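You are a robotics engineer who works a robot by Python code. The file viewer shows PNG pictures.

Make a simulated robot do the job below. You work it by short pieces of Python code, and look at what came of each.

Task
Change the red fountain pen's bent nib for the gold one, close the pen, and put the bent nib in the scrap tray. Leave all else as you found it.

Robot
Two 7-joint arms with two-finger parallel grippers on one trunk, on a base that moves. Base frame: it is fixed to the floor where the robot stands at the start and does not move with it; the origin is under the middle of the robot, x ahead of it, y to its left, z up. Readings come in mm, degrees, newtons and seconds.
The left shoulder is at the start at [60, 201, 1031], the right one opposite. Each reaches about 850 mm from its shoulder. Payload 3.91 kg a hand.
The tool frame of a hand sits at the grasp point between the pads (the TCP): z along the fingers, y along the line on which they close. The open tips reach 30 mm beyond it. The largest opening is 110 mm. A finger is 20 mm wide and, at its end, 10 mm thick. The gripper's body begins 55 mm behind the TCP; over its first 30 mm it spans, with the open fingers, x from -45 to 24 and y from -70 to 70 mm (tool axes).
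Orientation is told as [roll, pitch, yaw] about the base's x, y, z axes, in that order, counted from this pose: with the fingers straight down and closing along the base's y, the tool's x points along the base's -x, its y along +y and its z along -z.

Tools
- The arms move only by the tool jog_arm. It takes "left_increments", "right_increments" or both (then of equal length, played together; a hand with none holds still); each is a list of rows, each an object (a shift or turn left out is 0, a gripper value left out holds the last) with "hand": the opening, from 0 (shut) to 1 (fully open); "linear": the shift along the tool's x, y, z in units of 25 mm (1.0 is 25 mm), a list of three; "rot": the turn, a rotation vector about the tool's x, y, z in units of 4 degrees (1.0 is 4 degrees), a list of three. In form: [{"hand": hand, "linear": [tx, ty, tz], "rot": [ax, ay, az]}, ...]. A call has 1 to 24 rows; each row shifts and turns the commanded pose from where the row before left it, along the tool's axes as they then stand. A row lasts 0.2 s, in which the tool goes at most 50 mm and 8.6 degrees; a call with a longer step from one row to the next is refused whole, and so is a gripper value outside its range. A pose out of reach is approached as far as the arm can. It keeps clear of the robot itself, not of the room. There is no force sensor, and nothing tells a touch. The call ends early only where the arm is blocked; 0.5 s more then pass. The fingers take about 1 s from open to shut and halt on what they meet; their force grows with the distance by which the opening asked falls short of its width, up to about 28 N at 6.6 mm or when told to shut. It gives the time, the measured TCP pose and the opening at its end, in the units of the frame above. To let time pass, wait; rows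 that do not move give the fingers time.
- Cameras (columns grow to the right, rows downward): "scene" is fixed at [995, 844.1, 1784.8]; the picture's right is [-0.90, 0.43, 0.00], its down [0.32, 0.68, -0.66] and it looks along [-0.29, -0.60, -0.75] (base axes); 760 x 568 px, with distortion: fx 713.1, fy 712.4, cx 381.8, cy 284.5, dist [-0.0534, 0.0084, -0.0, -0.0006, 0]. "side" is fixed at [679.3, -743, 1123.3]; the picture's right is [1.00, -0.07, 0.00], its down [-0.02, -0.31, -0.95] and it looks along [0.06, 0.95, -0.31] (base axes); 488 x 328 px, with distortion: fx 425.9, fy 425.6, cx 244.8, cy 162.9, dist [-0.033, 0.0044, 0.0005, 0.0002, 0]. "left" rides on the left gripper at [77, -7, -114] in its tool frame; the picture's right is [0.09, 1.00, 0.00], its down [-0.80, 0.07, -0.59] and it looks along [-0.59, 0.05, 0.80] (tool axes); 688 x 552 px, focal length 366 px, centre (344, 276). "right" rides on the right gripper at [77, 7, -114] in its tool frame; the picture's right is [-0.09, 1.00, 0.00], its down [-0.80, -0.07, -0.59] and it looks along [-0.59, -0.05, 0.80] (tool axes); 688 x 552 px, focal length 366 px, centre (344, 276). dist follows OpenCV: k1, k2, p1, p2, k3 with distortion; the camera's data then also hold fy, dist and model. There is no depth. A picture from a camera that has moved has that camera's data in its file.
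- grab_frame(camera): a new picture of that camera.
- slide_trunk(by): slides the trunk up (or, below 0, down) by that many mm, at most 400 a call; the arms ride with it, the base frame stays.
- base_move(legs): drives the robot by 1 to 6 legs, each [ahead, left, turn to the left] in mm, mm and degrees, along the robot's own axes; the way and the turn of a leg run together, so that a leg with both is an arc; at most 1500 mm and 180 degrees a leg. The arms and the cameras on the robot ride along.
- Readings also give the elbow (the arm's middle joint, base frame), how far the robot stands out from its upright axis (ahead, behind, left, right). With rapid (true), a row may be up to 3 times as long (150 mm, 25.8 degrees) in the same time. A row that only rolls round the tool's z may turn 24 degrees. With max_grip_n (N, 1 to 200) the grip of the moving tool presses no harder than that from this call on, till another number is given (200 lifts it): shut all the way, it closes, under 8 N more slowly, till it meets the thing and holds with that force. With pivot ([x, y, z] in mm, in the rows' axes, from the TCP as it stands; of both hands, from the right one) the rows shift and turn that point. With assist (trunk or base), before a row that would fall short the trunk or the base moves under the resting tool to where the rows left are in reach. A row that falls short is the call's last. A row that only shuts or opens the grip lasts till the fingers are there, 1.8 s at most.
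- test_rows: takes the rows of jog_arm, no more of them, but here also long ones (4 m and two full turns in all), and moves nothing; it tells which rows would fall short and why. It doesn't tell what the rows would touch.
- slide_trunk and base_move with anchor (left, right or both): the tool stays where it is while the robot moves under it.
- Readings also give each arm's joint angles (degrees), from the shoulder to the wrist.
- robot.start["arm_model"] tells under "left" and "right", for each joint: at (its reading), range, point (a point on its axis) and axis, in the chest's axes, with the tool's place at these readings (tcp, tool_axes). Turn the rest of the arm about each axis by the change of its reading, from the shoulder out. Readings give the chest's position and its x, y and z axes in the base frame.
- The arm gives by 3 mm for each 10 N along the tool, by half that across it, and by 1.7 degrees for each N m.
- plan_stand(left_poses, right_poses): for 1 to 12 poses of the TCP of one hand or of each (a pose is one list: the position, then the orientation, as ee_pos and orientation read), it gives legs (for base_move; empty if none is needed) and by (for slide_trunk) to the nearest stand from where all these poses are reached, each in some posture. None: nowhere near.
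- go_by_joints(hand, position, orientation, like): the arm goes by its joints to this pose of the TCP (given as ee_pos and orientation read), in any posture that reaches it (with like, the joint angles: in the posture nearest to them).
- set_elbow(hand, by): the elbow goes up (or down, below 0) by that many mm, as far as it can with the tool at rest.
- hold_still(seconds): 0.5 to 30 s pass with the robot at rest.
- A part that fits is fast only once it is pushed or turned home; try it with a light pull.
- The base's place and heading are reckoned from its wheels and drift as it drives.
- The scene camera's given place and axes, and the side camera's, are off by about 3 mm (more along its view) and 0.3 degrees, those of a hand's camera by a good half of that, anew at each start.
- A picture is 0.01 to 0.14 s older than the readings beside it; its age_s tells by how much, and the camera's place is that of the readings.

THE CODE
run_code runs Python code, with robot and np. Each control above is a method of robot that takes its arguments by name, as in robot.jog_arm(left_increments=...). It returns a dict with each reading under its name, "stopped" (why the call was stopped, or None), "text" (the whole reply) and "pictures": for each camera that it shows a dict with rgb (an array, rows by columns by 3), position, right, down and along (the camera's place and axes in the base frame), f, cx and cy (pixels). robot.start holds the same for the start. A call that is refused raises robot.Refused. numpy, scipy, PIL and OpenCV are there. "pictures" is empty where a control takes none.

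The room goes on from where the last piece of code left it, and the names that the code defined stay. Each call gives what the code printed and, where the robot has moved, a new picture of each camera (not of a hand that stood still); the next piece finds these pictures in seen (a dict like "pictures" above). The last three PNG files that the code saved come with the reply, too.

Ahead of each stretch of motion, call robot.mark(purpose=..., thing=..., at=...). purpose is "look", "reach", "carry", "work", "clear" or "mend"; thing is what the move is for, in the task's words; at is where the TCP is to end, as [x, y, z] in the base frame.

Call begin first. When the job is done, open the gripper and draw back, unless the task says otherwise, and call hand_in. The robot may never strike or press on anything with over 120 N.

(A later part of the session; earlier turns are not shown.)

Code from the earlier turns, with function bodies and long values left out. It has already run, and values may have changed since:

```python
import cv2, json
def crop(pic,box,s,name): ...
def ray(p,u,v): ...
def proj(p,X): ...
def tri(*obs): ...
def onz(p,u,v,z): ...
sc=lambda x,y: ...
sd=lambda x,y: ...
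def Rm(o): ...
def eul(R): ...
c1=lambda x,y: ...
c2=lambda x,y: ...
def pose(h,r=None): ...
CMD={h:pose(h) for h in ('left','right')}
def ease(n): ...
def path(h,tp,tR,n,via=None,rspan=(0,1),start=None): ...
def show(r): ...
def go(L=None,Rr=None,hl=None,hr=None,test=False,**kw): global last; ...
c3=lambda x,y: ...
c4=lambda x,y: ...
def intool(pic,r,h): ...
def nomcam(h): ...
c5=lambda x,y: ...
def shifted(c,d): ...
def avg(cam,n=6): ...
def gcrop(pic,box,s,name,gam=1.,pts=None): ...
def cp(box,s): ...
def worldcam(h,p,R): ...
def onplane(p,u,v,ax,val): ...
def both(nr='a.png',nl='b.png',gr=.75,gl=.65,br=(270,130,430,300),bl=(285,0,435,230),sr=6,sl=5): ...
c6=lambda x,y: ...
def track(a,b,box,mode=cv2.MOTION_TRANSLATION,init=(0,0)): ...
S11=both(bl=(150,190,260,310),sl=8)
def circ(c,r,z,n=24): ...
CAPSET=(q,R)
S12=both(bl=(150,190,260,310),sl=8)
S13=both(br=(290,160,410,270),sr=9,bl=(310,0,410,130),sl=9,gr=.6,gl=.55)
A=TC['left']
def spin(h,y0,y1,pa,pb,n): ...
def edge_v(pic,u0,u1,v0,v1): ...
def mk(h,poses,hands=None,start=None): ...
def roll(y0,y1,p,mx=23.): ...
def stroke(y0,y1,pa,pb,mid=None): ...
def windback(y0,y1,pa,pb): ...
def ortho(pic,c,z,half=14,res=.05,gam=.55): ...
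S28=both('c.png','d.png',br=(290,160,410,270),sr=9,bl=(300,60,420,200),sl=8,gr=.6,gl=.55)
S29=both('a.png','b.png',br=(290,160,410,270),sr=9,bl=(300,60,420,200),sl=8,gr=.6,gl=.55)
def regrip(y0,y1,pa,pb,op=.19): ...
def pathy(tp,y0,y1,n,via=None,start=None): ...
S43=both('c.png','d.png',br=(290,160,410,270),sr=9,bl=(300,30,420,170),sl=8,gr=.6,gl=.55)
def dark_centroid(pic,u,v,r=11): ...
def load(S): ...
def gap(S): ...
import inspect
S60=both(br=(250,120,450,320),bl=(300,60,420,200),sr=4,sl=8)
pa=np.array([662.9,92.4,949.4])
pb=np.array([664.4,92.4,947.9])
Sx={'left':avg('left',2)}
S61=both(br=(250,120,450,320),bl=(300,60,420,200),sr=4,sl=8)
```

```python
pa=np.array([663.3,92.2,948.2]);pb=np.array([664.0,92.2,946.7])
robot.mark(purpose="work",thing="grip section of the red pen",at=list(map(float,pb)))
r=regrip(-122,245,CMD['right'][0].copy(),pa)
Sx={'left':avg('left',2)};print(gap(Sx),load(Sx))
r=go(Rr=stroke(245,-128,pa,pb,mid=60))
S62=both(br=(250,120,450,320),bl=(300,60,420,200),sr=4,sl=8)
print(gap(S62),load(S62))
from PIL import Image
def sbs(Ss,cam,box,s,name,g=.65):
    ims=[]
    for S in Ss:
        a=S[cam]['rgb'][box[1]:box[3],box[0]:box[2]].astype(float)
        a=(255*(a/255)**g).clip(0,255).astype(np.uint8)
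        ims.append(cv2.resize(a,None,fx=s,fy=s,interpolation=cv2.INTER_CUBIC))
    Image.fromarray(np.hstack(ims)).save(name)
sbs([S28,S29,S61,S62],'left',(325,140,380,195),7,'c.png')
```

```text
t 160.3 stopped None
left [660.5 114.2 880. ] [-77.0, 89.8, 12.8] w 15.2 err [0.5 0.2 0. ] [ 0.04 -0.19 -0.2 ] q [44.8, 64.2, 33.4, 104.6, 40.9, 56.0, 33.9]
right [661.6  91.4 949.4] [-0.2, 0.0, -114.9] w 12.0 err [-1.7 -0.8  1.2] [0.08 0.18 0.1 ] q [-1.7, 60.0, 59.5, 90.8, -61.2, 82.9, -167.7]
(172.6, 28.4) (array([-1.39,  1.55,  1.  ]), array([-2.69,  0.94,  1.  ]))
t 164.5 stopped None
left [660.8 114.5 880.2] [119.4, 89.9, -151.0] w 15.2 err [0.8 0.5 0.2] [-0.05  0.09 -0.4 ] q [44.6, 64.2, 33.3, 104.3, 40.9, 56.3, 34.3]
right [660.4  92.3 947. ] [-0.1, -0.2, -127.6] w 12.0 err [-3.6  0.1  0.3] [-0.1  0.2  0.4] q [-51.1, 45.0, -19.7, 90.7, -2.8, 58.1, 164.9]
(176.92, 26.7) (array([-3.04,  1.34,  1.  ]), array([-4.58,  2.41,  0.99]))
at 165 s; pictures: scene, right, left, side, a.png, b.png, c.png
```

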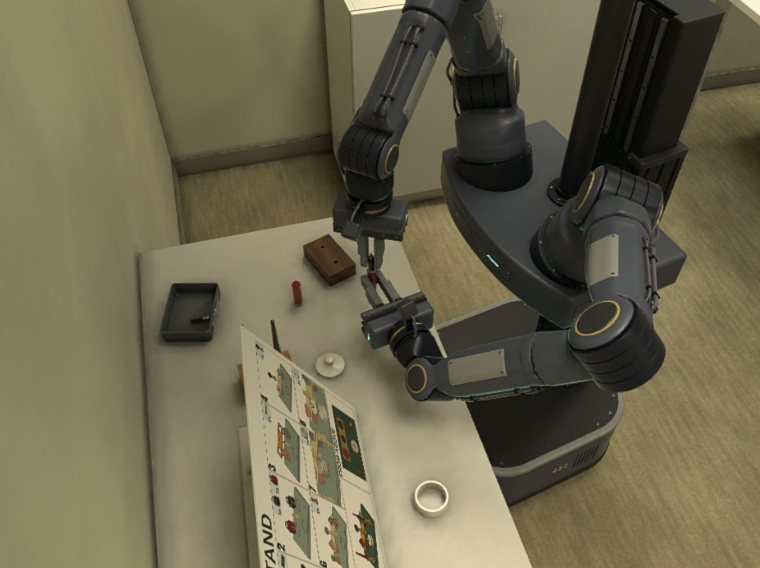

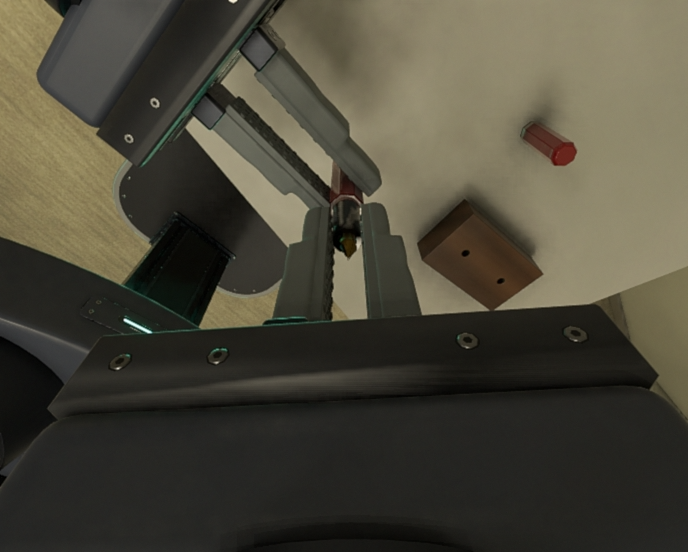

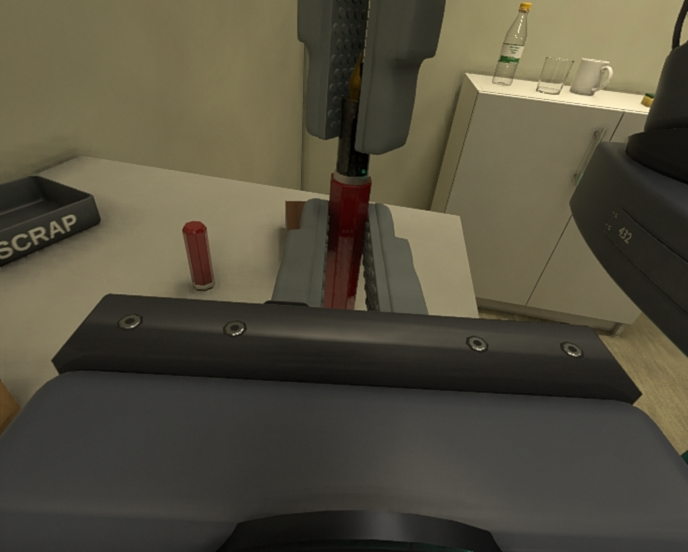

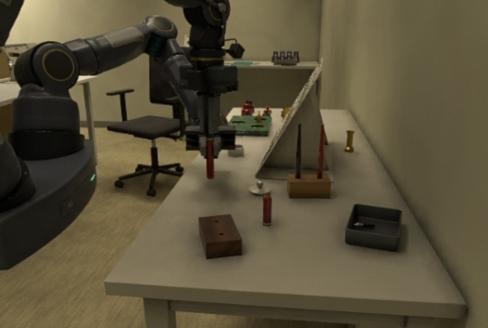

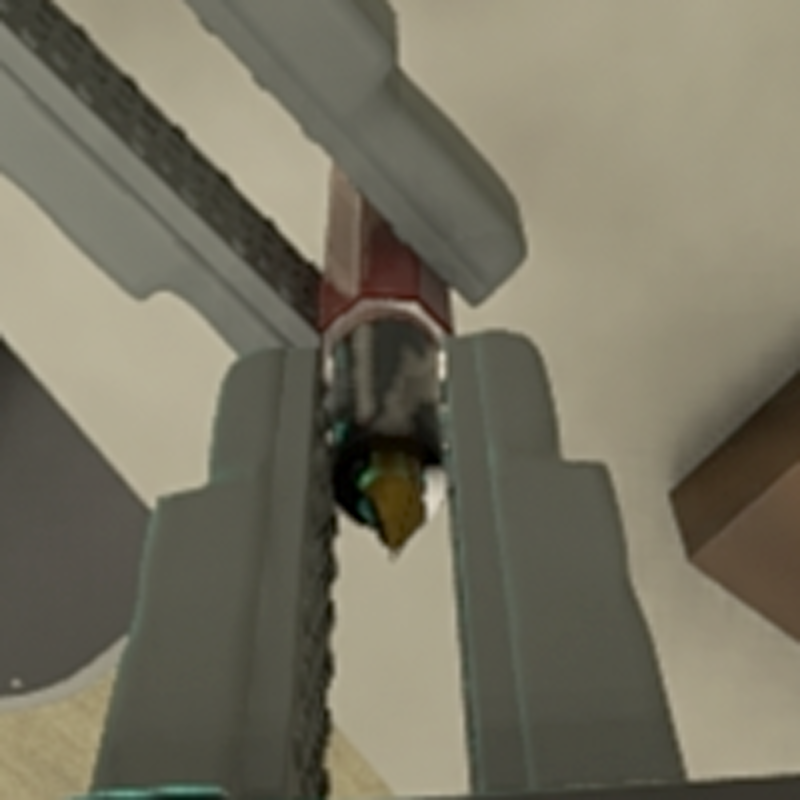

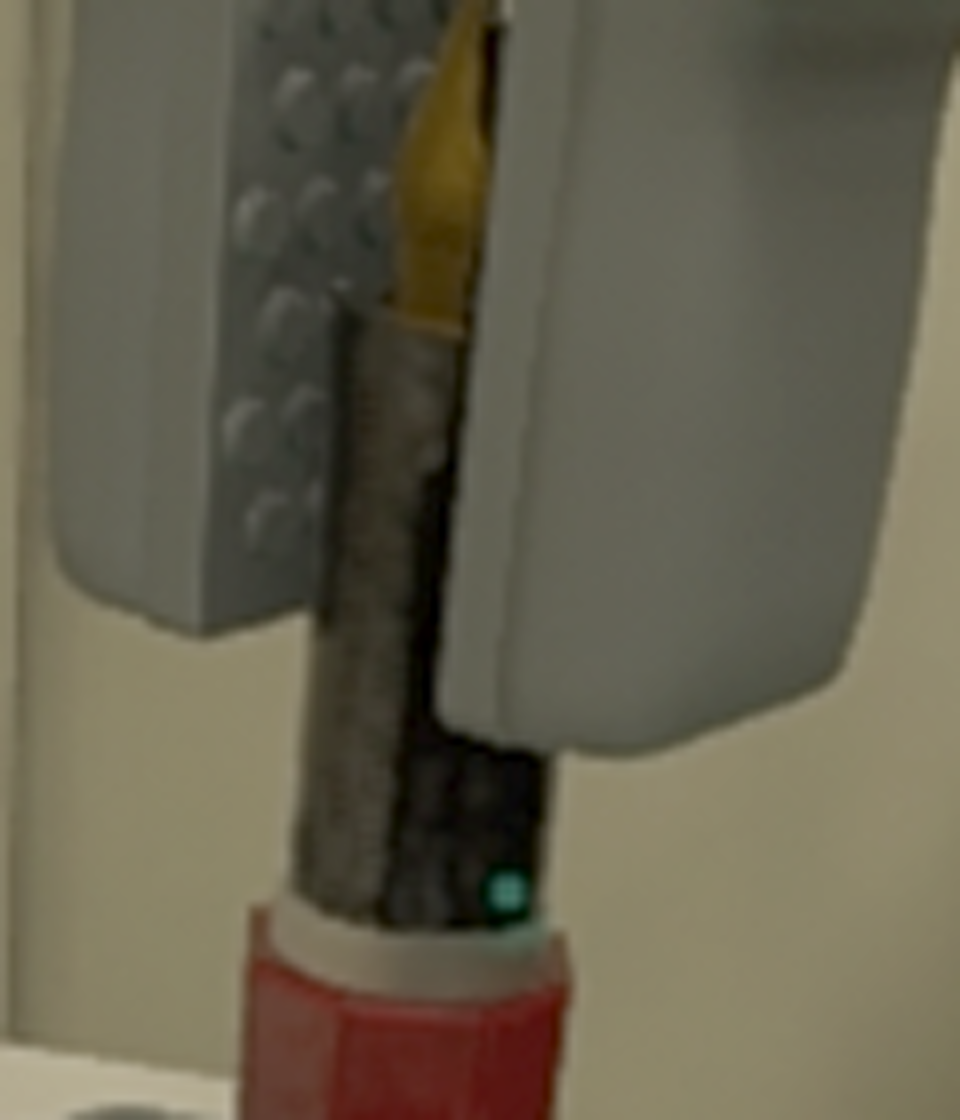

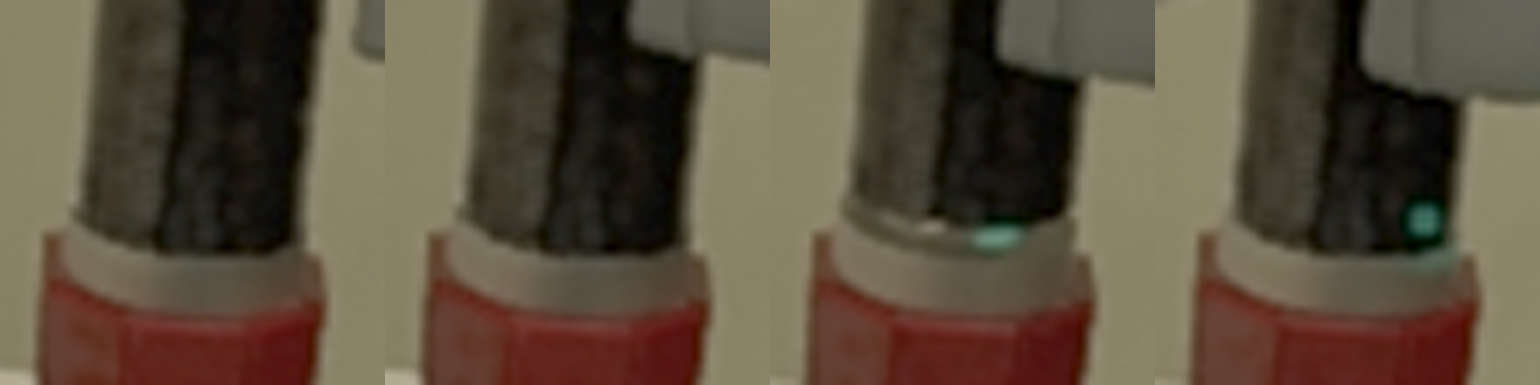

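```python
def edge(S,cols=(349,355),rows=(168,181)):
    out=[]
    im=S['left']['rgb'].astype(float).mean(2)
    for c in range(*cols):
        a=im[rows[0]:rows[1],c]
        lo=a[:4].mean(); hi=a[-2:].mean()
        w=np.clip((a-lo)/(hi-lo),0,1)
        out.append(rows[1]-w.sum())
    return np.round(out,2)
S62b={'left':avg('left',12)}
for k in ['S13','S14','S15','S20','S25','S26','S27','S28','S29','S62','S62b']:
    S=globals()[k]
    if 'left' in S:
        try: print(k,edge(S),edge(S).mean().round(2), track(S29['left'],S['left'],(325,181,378,215)))
        except Exception as e: print(k,'x')
for k in ['S28','S29','S62b']:
    print(k,globals()[k]['left']['rgb'].astype(float).mean(2)[170:188,350:354].mean(1).round(0))
```

```text
S13 [175.97 175.98 176.3  176.61 177.04 177.1 ] 176.5 [-0.05  0.19  0.99]
S14 [176.   175.94 176.24 176.59 177.01 176.96] 176.46 [-0.02  0.19  0.99]
S15 [175.99 176.   176.3  176.53 176.93 176.9 ] 176.44 [0.01 0.08 1.  ]
S20 [175.93 176.03 176.31 176.6  176.64 176.66] 176.36 [-0.15  0.11  0.99]
S25 [175.99 176.01 176.37 176.46 176.64 176.67] 176.36 [-0.18  0.43  0.97]
S26 [176.06 176.35 176.42 176.44 176.47 176.29] 176.34 [-0.13 -0.21  0.95]
S27 [176.04 176.08 176.35 176.49 176.63 176.41] 176.33 [-0.09  0.02  0.99]
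S28 [176.05 176.12 176.34 176.47 176.63 176.48] 176.35 [ 0.02 -0.04  1.  ]
S29 [176.08 176.38 176.42 176.48 176.66 176.43] 176.41 [-0.01  0.03  1.  ]
S62 [176.2  176.26 176.34 176.41 176.39 176.28] 176.31 [-0.15  0.24  0.99]
S62b [176.17 176.29 176.34 176.38 176.37 176.14] 176.28 [-0.15  0.24  0.99]
S28 [11. 11. 10. 12. 10. 11. 26. 47. 46. 44. 43. 43. 43. 43. 41. 33. 42. 34.]
S29 [11. 11. 10. 11. 10. 11. 23. 45. 45. 43. 43. 42. 42. 42. 40. 33. 42. 34.]
S62b [11. 13. 11. 11. 11. 13. 28. 50. 50. 48. 48. 47. 47. 47. 43. 33. 41. 33.]
at 165 s; pictures: none, as the robot has not moved
```

```python
pa=np.array([663.2,92.4,947.2])
robot.mark(purpose="work",thing="grip section of the red pen",at=list(map(float,pa)))
r=regrip(-128,30,CMD['right'][0].copy(),pa)
S63={'left':avg('left',6),'right':avg('right',4)};print(gap(S63),load(S63),edge(S63).mean())
r=go(Rr=[(pa,Rm([0,0,y])) for y in (25,17,9,3,0)])
S64={'left':avg('left',6),'right':avg('right',4)};print(gap(S64),load(S64),edge(S64).mean())
print(track(S63['left'],S64['left'],(325,181,378,215)))
sbs([S29,S63,S64],'left',(315,60,395,215),6,'c.png')
sbs([S63,S64],'right',(300,160,400,280),7,'d.png')
```

```text
t 167.8 stopped None
left [660.1 114.6 879.8] [-97.1, 89.8, -7.3] w 15.2 err [ 0.1  0.6 -0.2] [-0.03 -0.2  -0.2 ] q [44.8, 64.1, 33.4, 104.6, 40.9, 56.1, 33.9]
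right [660.   92.8 947. ] [-0.3, 0.1, 30.4] w 12.0 err [-3.2  0.4 -0.2] [-0.31 -0.06  0.4 ] q [-26.3, 44.5, 17.2, 90.7, -30.9, 63.6, 28.0]
(150.33, 36.4) (array([-1.68,  1.84,  1.  ]), array([-3.27,  0.73,  1.  ])) 176.35
t 169.4 stopped None
left [660.  113.6 880.7] [-142.2, 89.9, -52.3] w 15.2 err [-0.  -0.4  0.7] [-0.08 -0.06 -0.1 ] q [44.9, 64.2, 33.5, 104.8, 41.1, 55.9, 33.8]
right [660.4  91.9 947.1] [0.1, -0.2, 0.2] w 12.1 err [-2.8 -0.5 -0.1] [ 0.1 -0.2  0.2] q [-31.0, 43.5, 10.0, 91.0, -25.8, 61.6, 54.3]
(176.89, 26.7) (array([-1.62,  1.14,  1.  ]), array([-1.9 ,  1.52,  0.99])) 176.3066666666667
[-0.02  0.05  1.  ]
at 169 s; pictures: scene, right, left, side, c.png, d.png
```

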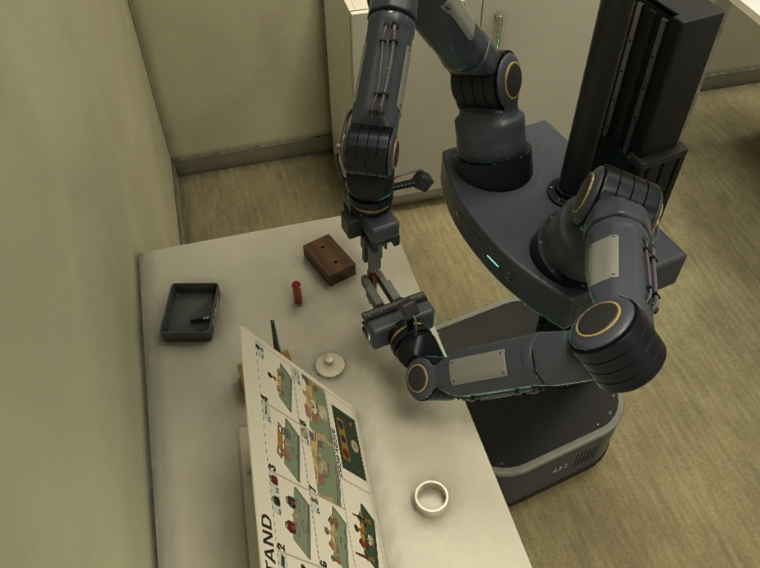

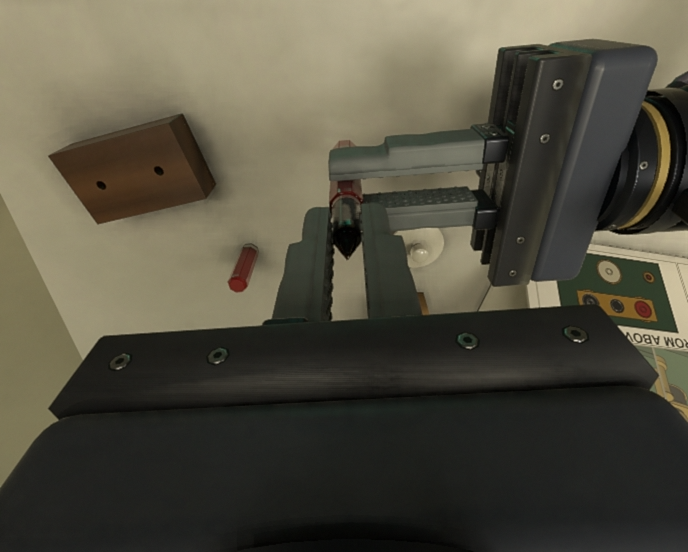

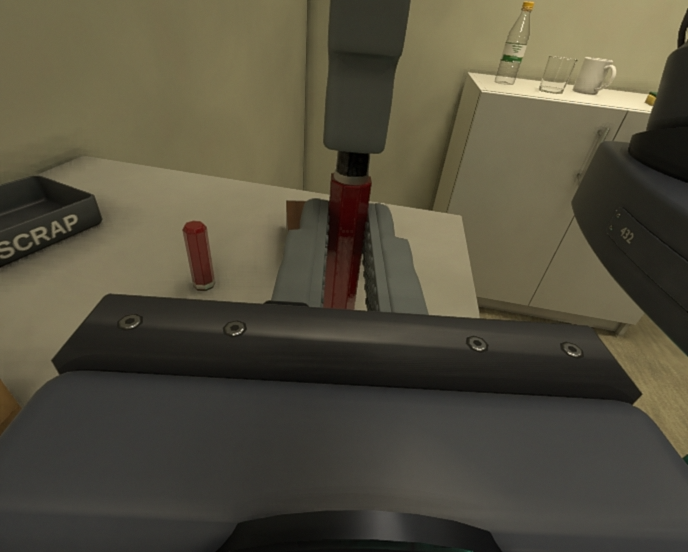

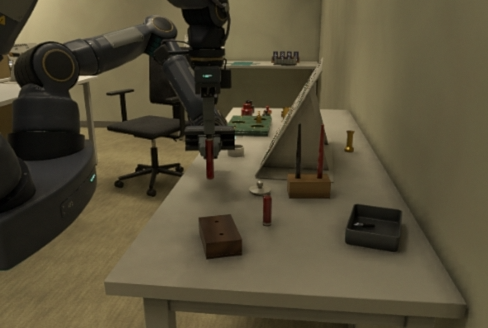

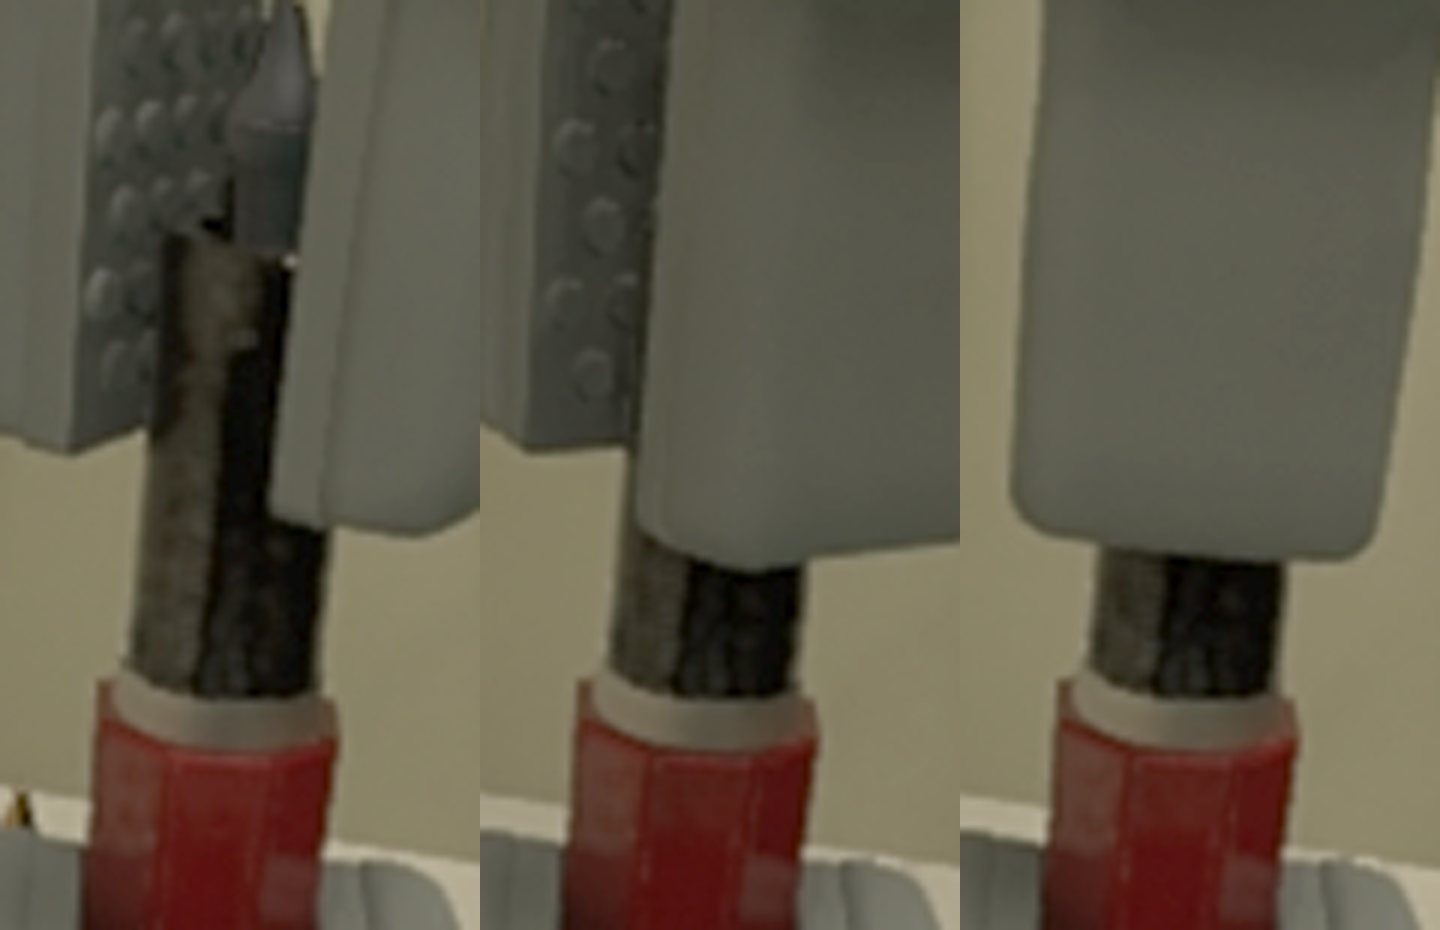

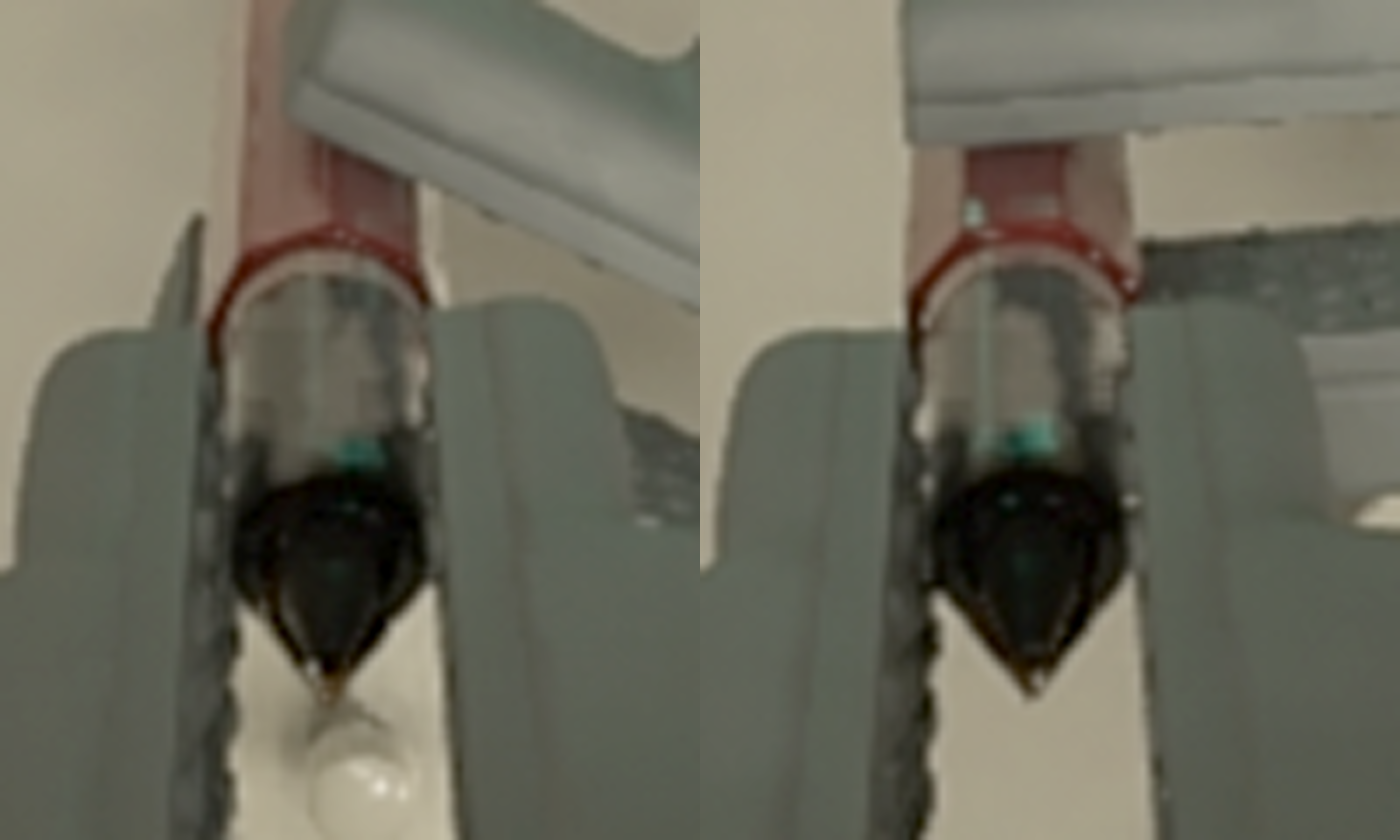

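```python
def avgf(cam,n):
    return np.mean([robot.grab_frame(camera=cam)['pictures'][cam]['rgb'].astype(float) for _ in range(n)],0)
F64=avgf('left',24)
def hi(ims,box,s,name,gain=6):
    o=[]
    for a in ims:
        a=a[box[1]:box[3],box[0]:box[2]].astype(float)
        a=(255*np.clip(a*gain/255,0,1)**.8).astype(np.uint8)
        o.append(cv2.resize(a,None,fx=s,fy=s,interpolation=cv2.INTER_CUBIC))
    Image.fromarray(np.hstack(o)).save(name)
hi([S29['left']['rgb'],S62b['left']['rgb'],S63['left']['rgb'],F64],(333,148,373,186),10,'c.png',5)
boxes={'tray':(20,205,100,250),'bottle':(495,30,535,90),'cap':(178,215,220,295),'mug':(535,55,620,100),'tablecorner':(425,200,480,240),'body':(565,180,660,260),'cab':(470,270,560,320)}
for k in ['S57','S58','S59','S60','S61','S62','S63','S64']:
    S=globals()[k]
    o=[]
    for n,b in boxes.items():
        try:o.append(n+str(track(S43['left'],S['left'],b)[:2]))
        except: o.append(n+' x')
    print(k,' '.join(o))
```

```text
S57 tray[ 0.37 -0.17] bottle[0.2  0.21] cap[-0.48 -0.11] mug[0.13 0.21] tablecorner[0.17 0.06] body[ 0.43 -0.67] cab[0.22 0.07]
S58 tray[ 0.   -0.17] bottle[ 0.17 -0.01] cap[-0.64 -0.01] mug[ 0.2  -0.02] tablecorner[ 0.1  -0.01] body[ 0.45 -0.67] cab[ 0.17 -0.04]
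S59 tray[ 1.52 -2.69] bottle[ 2.71 -1.37] cap[ 0.42 -2.05] mug[ 2.93 -1.14] tablecorner[ 1.62 -1.21] body[ 2.23 -0.75] cab[ 1.55 -0.34]
S60 tray[-2.71 -0.54] bottle[-2.26 -1.38] cap[-2.01 -0.88] mug[-2.57 -1.43] tablecorner[-1.21 -1.59] body[-1.27 -2.2 ] cab[-0.38 -1.  ]
S61 tray[-0.37  1.14] bottle[-2.02  2.44] cap[-0.34  1.07] mug[-2.56  2.39] tablecorner[-0.65  1.2 ] body[-0.92  0.86] cab[-0.31  0.75]
S62 tray[-3.04  1.34] bottle[-4.58  2.41] cap[-2.01  1.05] mug[-5.55  2.35] tablecorner[-2.53  0.85] body[-3.31  0.26] cab[-1.85  0.43]
S63 tray[-1.68  1.84] bottle[-3.27  0.73] cap[-1.58  0.93] mug[-3.56  0.36] tablecorner[-1.43  0.03] body[-2.11 -0.91] cab[-0.69 -0.16]
S64 tray[-1.62  1.14] bottle[-1.9   1.52] cap[-1.65  0.9 ] mug[-2.25  1.37] tablecorner[-0.8   0.71] body[-1.27  0.5 ] cab[-0.56  0.42]
at 169 s; pictures: c.png
```

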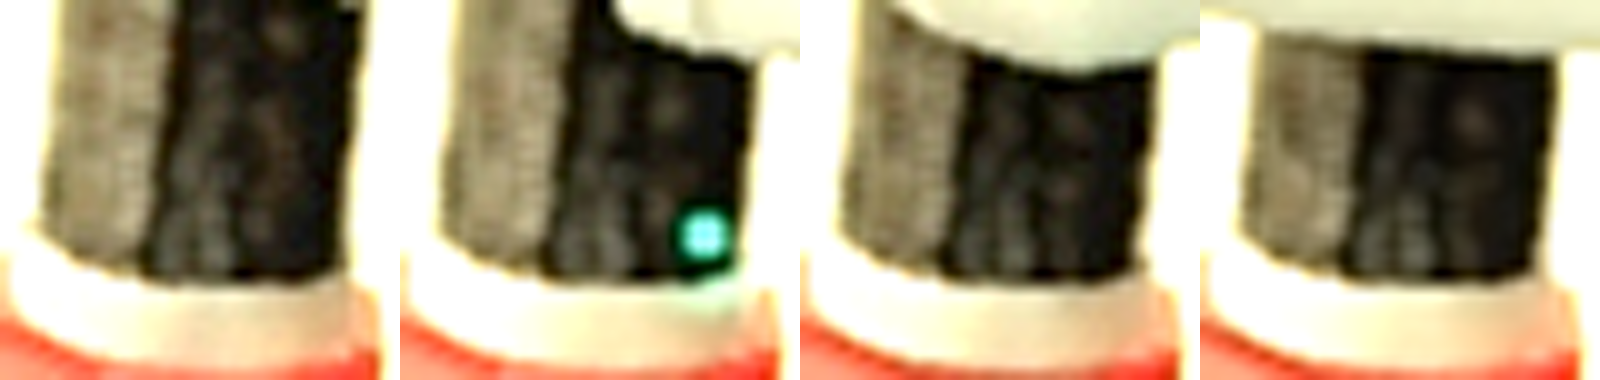

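```python
robot.mark(purpose="reach",thing="cap of the red pen",at=[770.,-10.,813.3])
p0,R0=CMD['right']
ps=[(p0,R0)]+path('right',CAPSET[0],None,18,via=[[665,92.4,972],[690,80,990],[745,15,935],[769.5,-9.5,865],[770,-10,835]])
print([p.round(0).tolist() for p,_ in ps])
r=go(Rr=ps,hr=[.27]*len(ps))
S65={'left':avg('left',12),'right':avg('right',6)}
sbs([S12,S65],'right',(280,130,420,310),5,'c.png',.75)
sbs([S13,S65],'left',(325,40,395,195),7,'d.png')
print(track(S12['right'],S65['right'],(335,200,360,270)))
```

```text
[[663.0, 92.0, 947.0], [663.0, 92.0, 958.0], [665.0, 92.0, 969.0], [670.0, 91.0, 979.0], [684.0, 84.0, 989.0], [696.0, 75.0, 989.0], [707.0, 64.0, 984.0], [719.0, 50.0, 974.0], [729.0, 35.0, 960.0], [739.0, 22.0, 946.0], [747.0, 13.0, 931.0], [755.0, 4.0, 915.0], [763.0, -3.0, 898.0], [768.0, -8.0, 880.0], [770.0, -10.0, 864.0], [770.0, -10.0, 848.0], [770.0, -10.0, 834.0], [770.0, -10.0, 823.0], [770.0, -10.0, 813.0]]
t 174.0 stopped None
left [660.  113.6 880.8] [-87.7, 89.8, 2.6] w 15.2 err [-0.  -0.4  0.8] [ 0.01 -0.2   0.3 ] q [45.1, 64.2, 33.5, 105.0, 41.2, 55.5, 33.5]
right [768.   -8.8 814.1] [0.0, -0.1, 0.2] w 29.3 err [-2.   1.2  0.8] [ 0.  -0.1  0.2] q [-13.4, 58.4, 4.9, 82.1, -31.4, 49.8, 38.5]
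[-1.26  0.08  0.97]
at 174 s; pictures: scene, right, left, side, c.png, d.png
```

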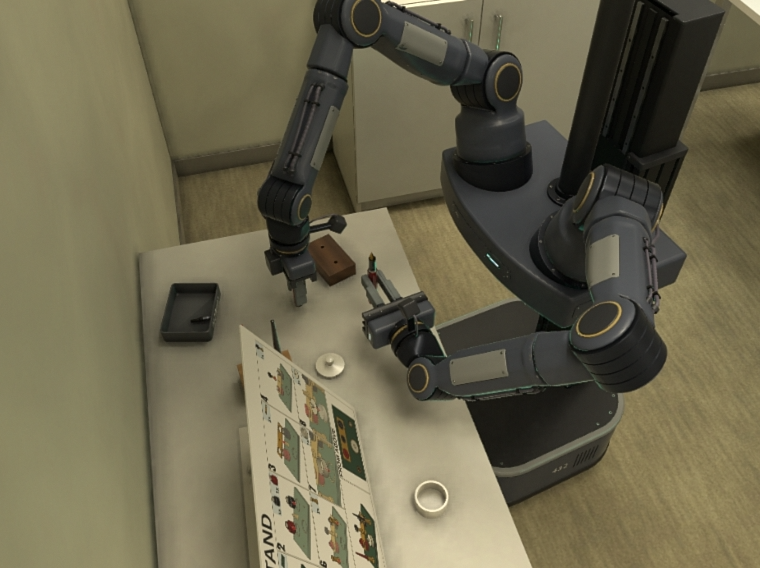

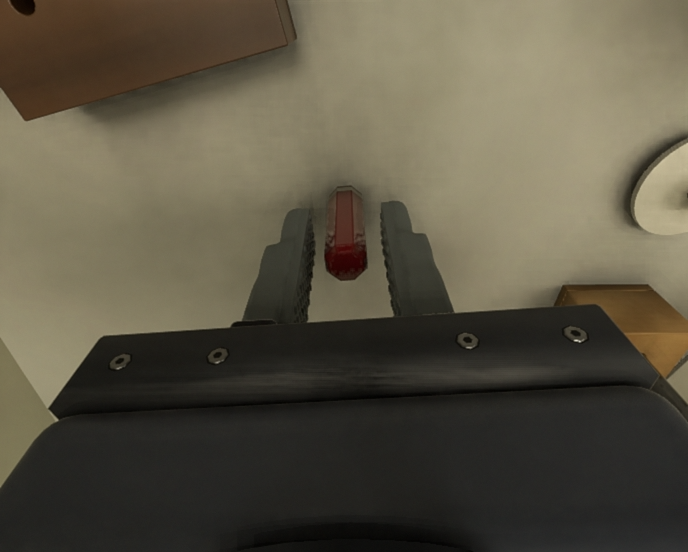

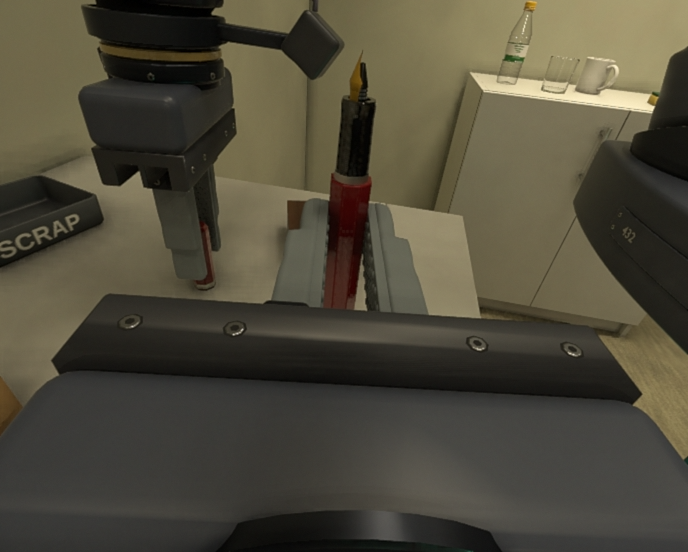

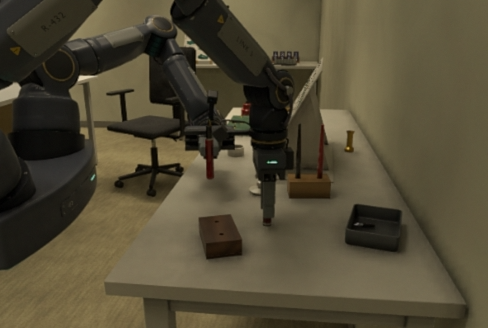

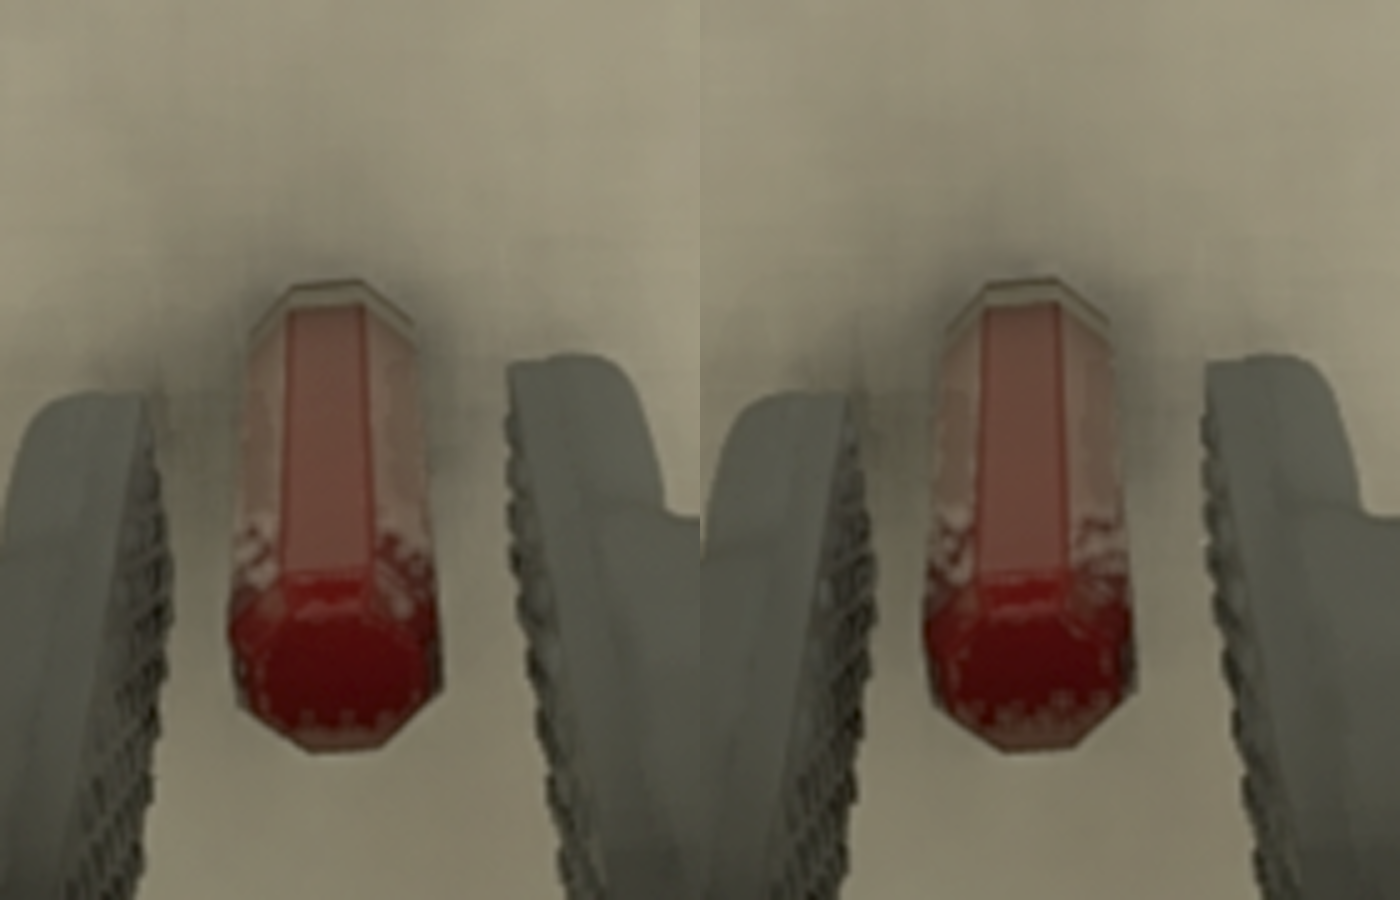

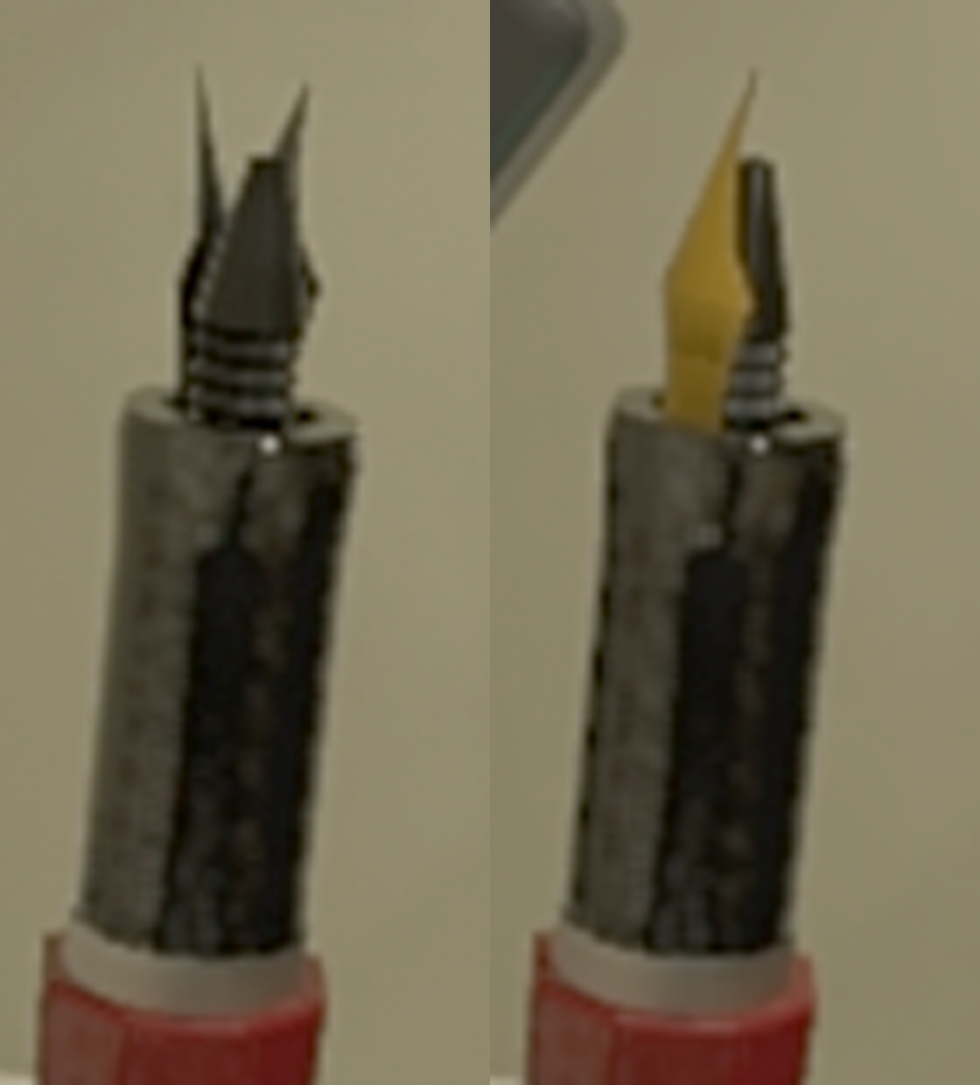

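```python
print('section top',track(S13['left'],S65['left'],(338,93,345,104)),track(S13['left'],S65['left'],(366,93,380,108)),track(S13['left'],S65['left'],(358,100,368,107)),'barrel',track(S13['left'],S65['left'],(325,170,378,200)))
robot.mark(purpose="carry",thing="cap of the red pen",at=[663.2,92.4,1006.])
r=go(Rr=[CMD['right']],hr=[0.])
ps=path('right',[663.2,92.4,1006],None,20,via=[[770,-10,850],[748,12,950],[700,58,1012],[668,88,1019],[663.4,92.3,1012]])
print([p.round(0).tolist() for p,_ in ps])
r=go(Rr=ps)
S66=both(br=(270,130,430,300),bl=(285,0,435,230))
```

```text
section top [-0.46  0.21  1.  ] [-0.32 -0.05  1.  ] [-0.05  0.01  0.91] barrel [-0.18 -0.05  1.  ]
t 174.8 stopped None
left [660.  113.6 880.8] [-90.0, 89.9, 0.4] w 15.2 err [-0.  -0.4  0.8] [ 0.  -0.1  0.4] q [45.1, 64.3, 33.5, 105.0, 41.2, 55.5, 33.5]
right [767.5  -8.7 814.4] [0.0, -0.1, 0.2] w 15.8 err [-2.5  1.3  1.1] [ 0.  -0.1  0.2] q [-13.5, 58.3, 4.9, 82.1, -31.4, 49.9, 38.6]
[[770.0, -10.0, 822.0], [770.0, -10.0, 832.0], [770.0, -10.0, 844.0], [770.0, -10.0, 858.0], [769.0, -9.0, 873.0], [766.0, -6.0, 889.0], [762.0, -2.0, 906.0], [757.0, 3.0, 923.0], [752.0, 8.0, 939.0], [747.0, 13.0, 954.0], [739.0, 21.0, 969.0], [730.0, 29.0, 984.0], [720.0, 39.0, 997.0], [710.0, 49.0, 1006.0], [700.0, 58.0, 1012.0], [689.0, 68.0, 1016.0], [678.0, 78.0, 1018.0], [670.0, 86.0, 1019.0], [664.0, 92.0, 1014.0], [663.0, 92.0, 1006.0]]
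t 179.1 stopped None
left [660.1 113.8 880.7] [-98.0, 89.9, -7.8] w 15.2 err [ 0.1 -0.2  0.7] [-0.01 -0.1   0.2 ] q [45.0, 64.2, 33.5, 104.9, 41.2, 55.6, 33.6]
right [ 657.8   93.1 1007.7] [-0.2, 0.0, 0.4] w 15.8 err [-5.4  0.7  1.7] [-0.2 -0.   0.4] q [-31.8, 39.4, 12.4, 86.3, -24.1, 70.9, 53.2]
at 179 s; pictures: scene, right, left, side, a.png, b.png
```

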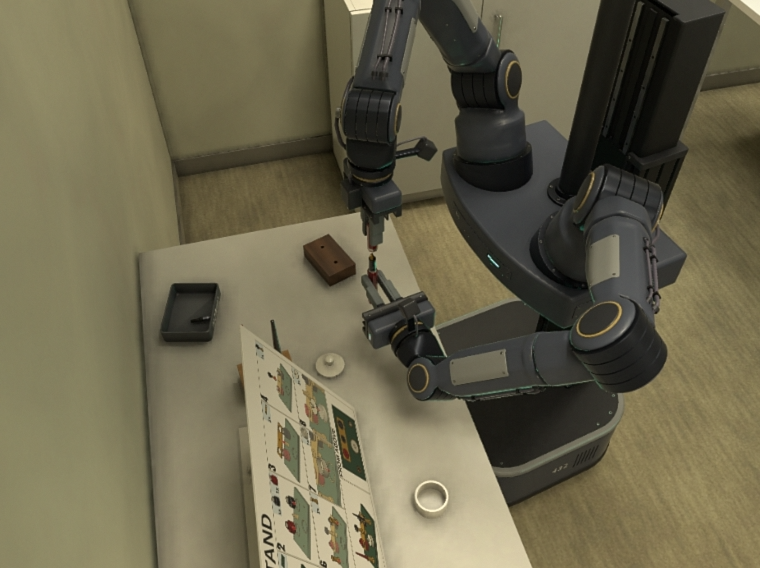

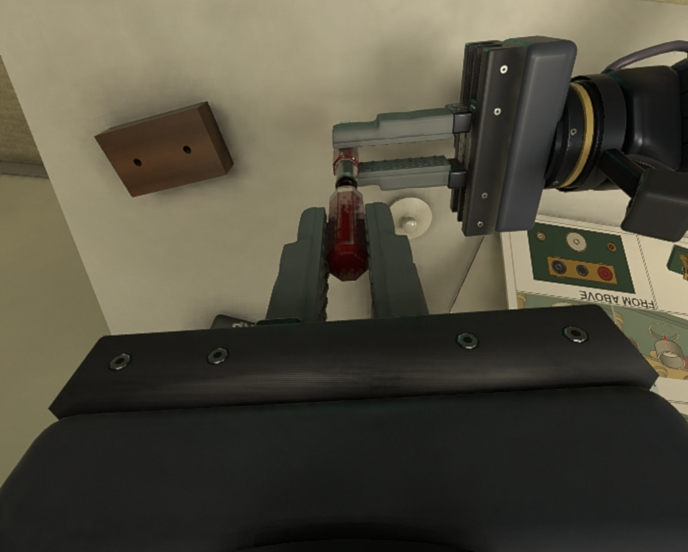

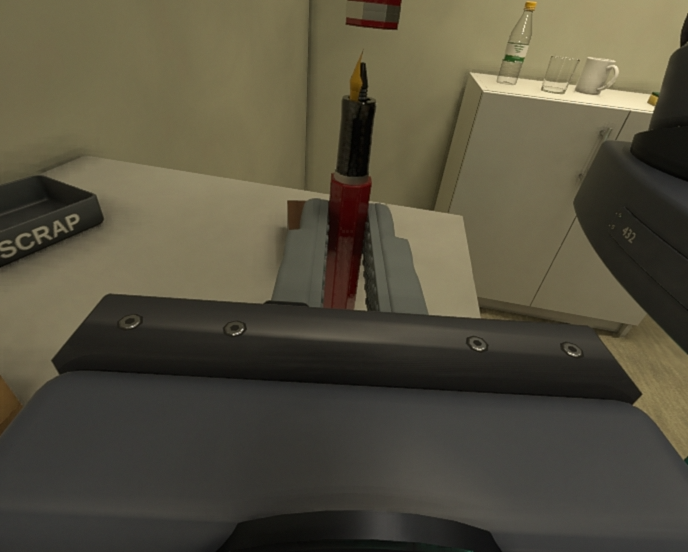

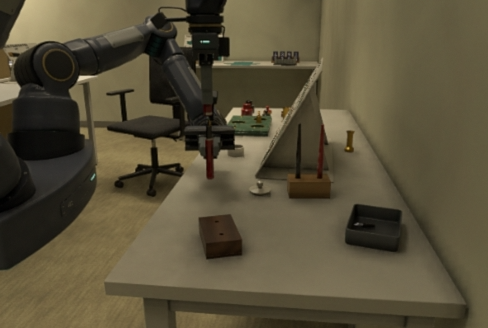

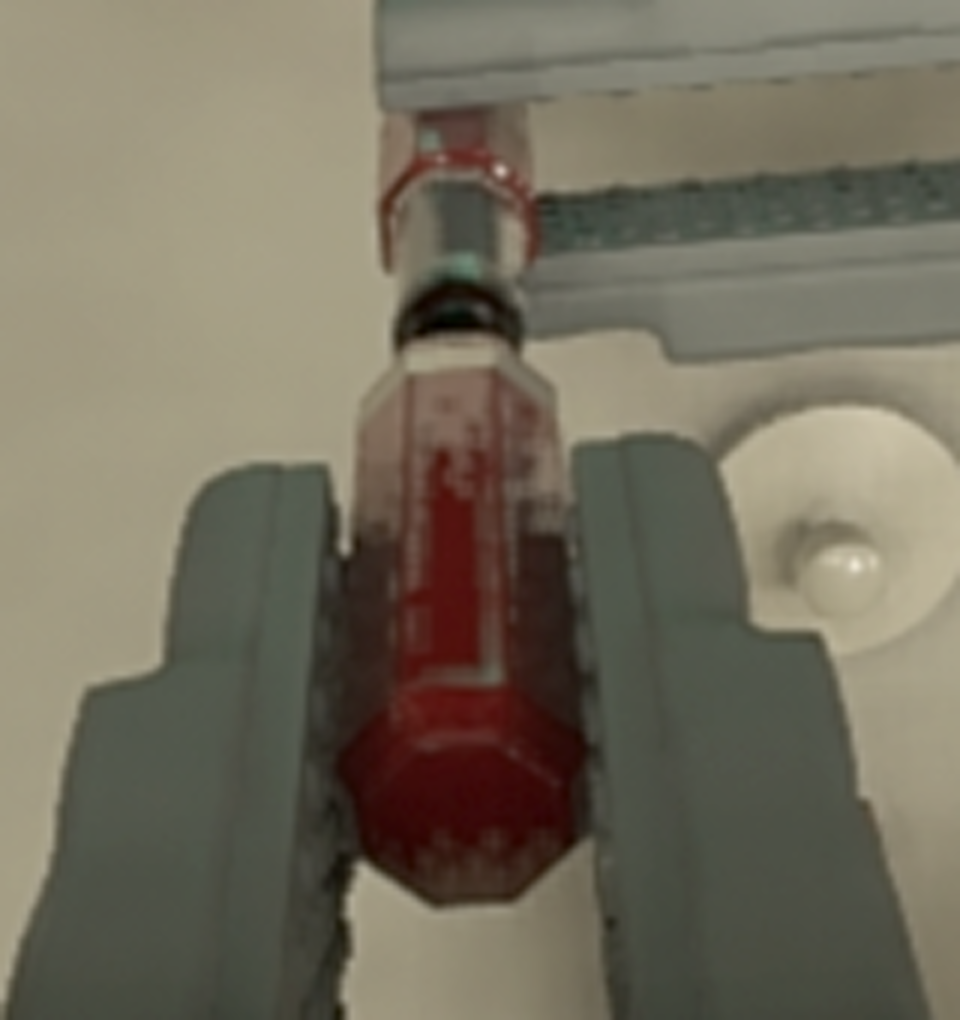

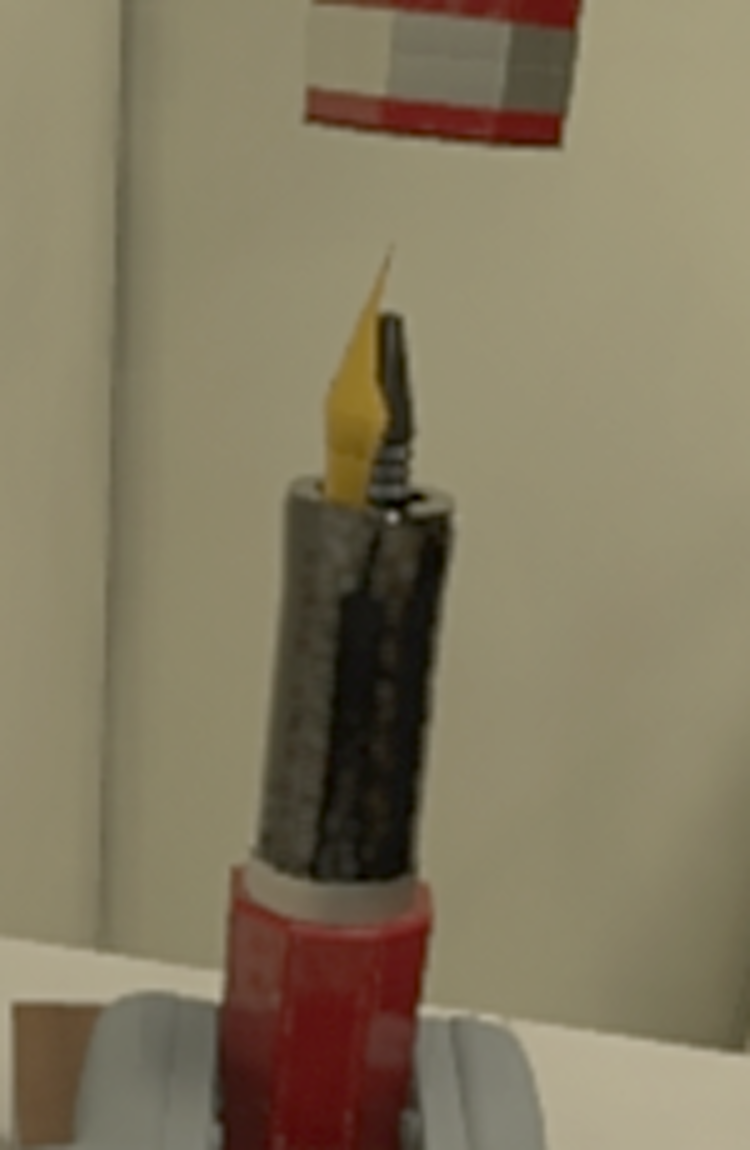

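```python
c=cp((285,0,435,230),5)
def mid(C,c,p,q,z): 
    a=onz(C,*c(*p),z);b=onz(C,*c(*q),z);return ((a+b)/2).round(2),np.linalg.norm(a-b).round(2)
print('mouth',mid(A,c,(305,122),(563,148),23))
print('sec top',mid(A,c,(287,490),(456,508),23))
print('sec bot',mid(A,c,(254,848),(418,866),23))
print('barrel',mid(A,c,(231,885),(431,903),23))
print('tip',onz(A,*c(393,243),23))
gcrop(S66['right'],(320,145,375,215),16,'a.png',.75)
sbs([S11,S66],'right',(310,170,385,290),8,'c.png',.75)
```

```text
mouth (array([72.65,  2.1 , 23.  ]), np.float64(16.0))
sec top (array([51.85,  0.55, 23.  ]), np.float64(11.7))
sec bot (array([26.65,  0.65, 23.  ]), np.float64(12.7))
barrel (array([23.65,  0.6 , 23.  ]), np.float64(15.6))
tip [66.8  0.2 23. ]
at 179 s; pictures: a.png, c.png
```

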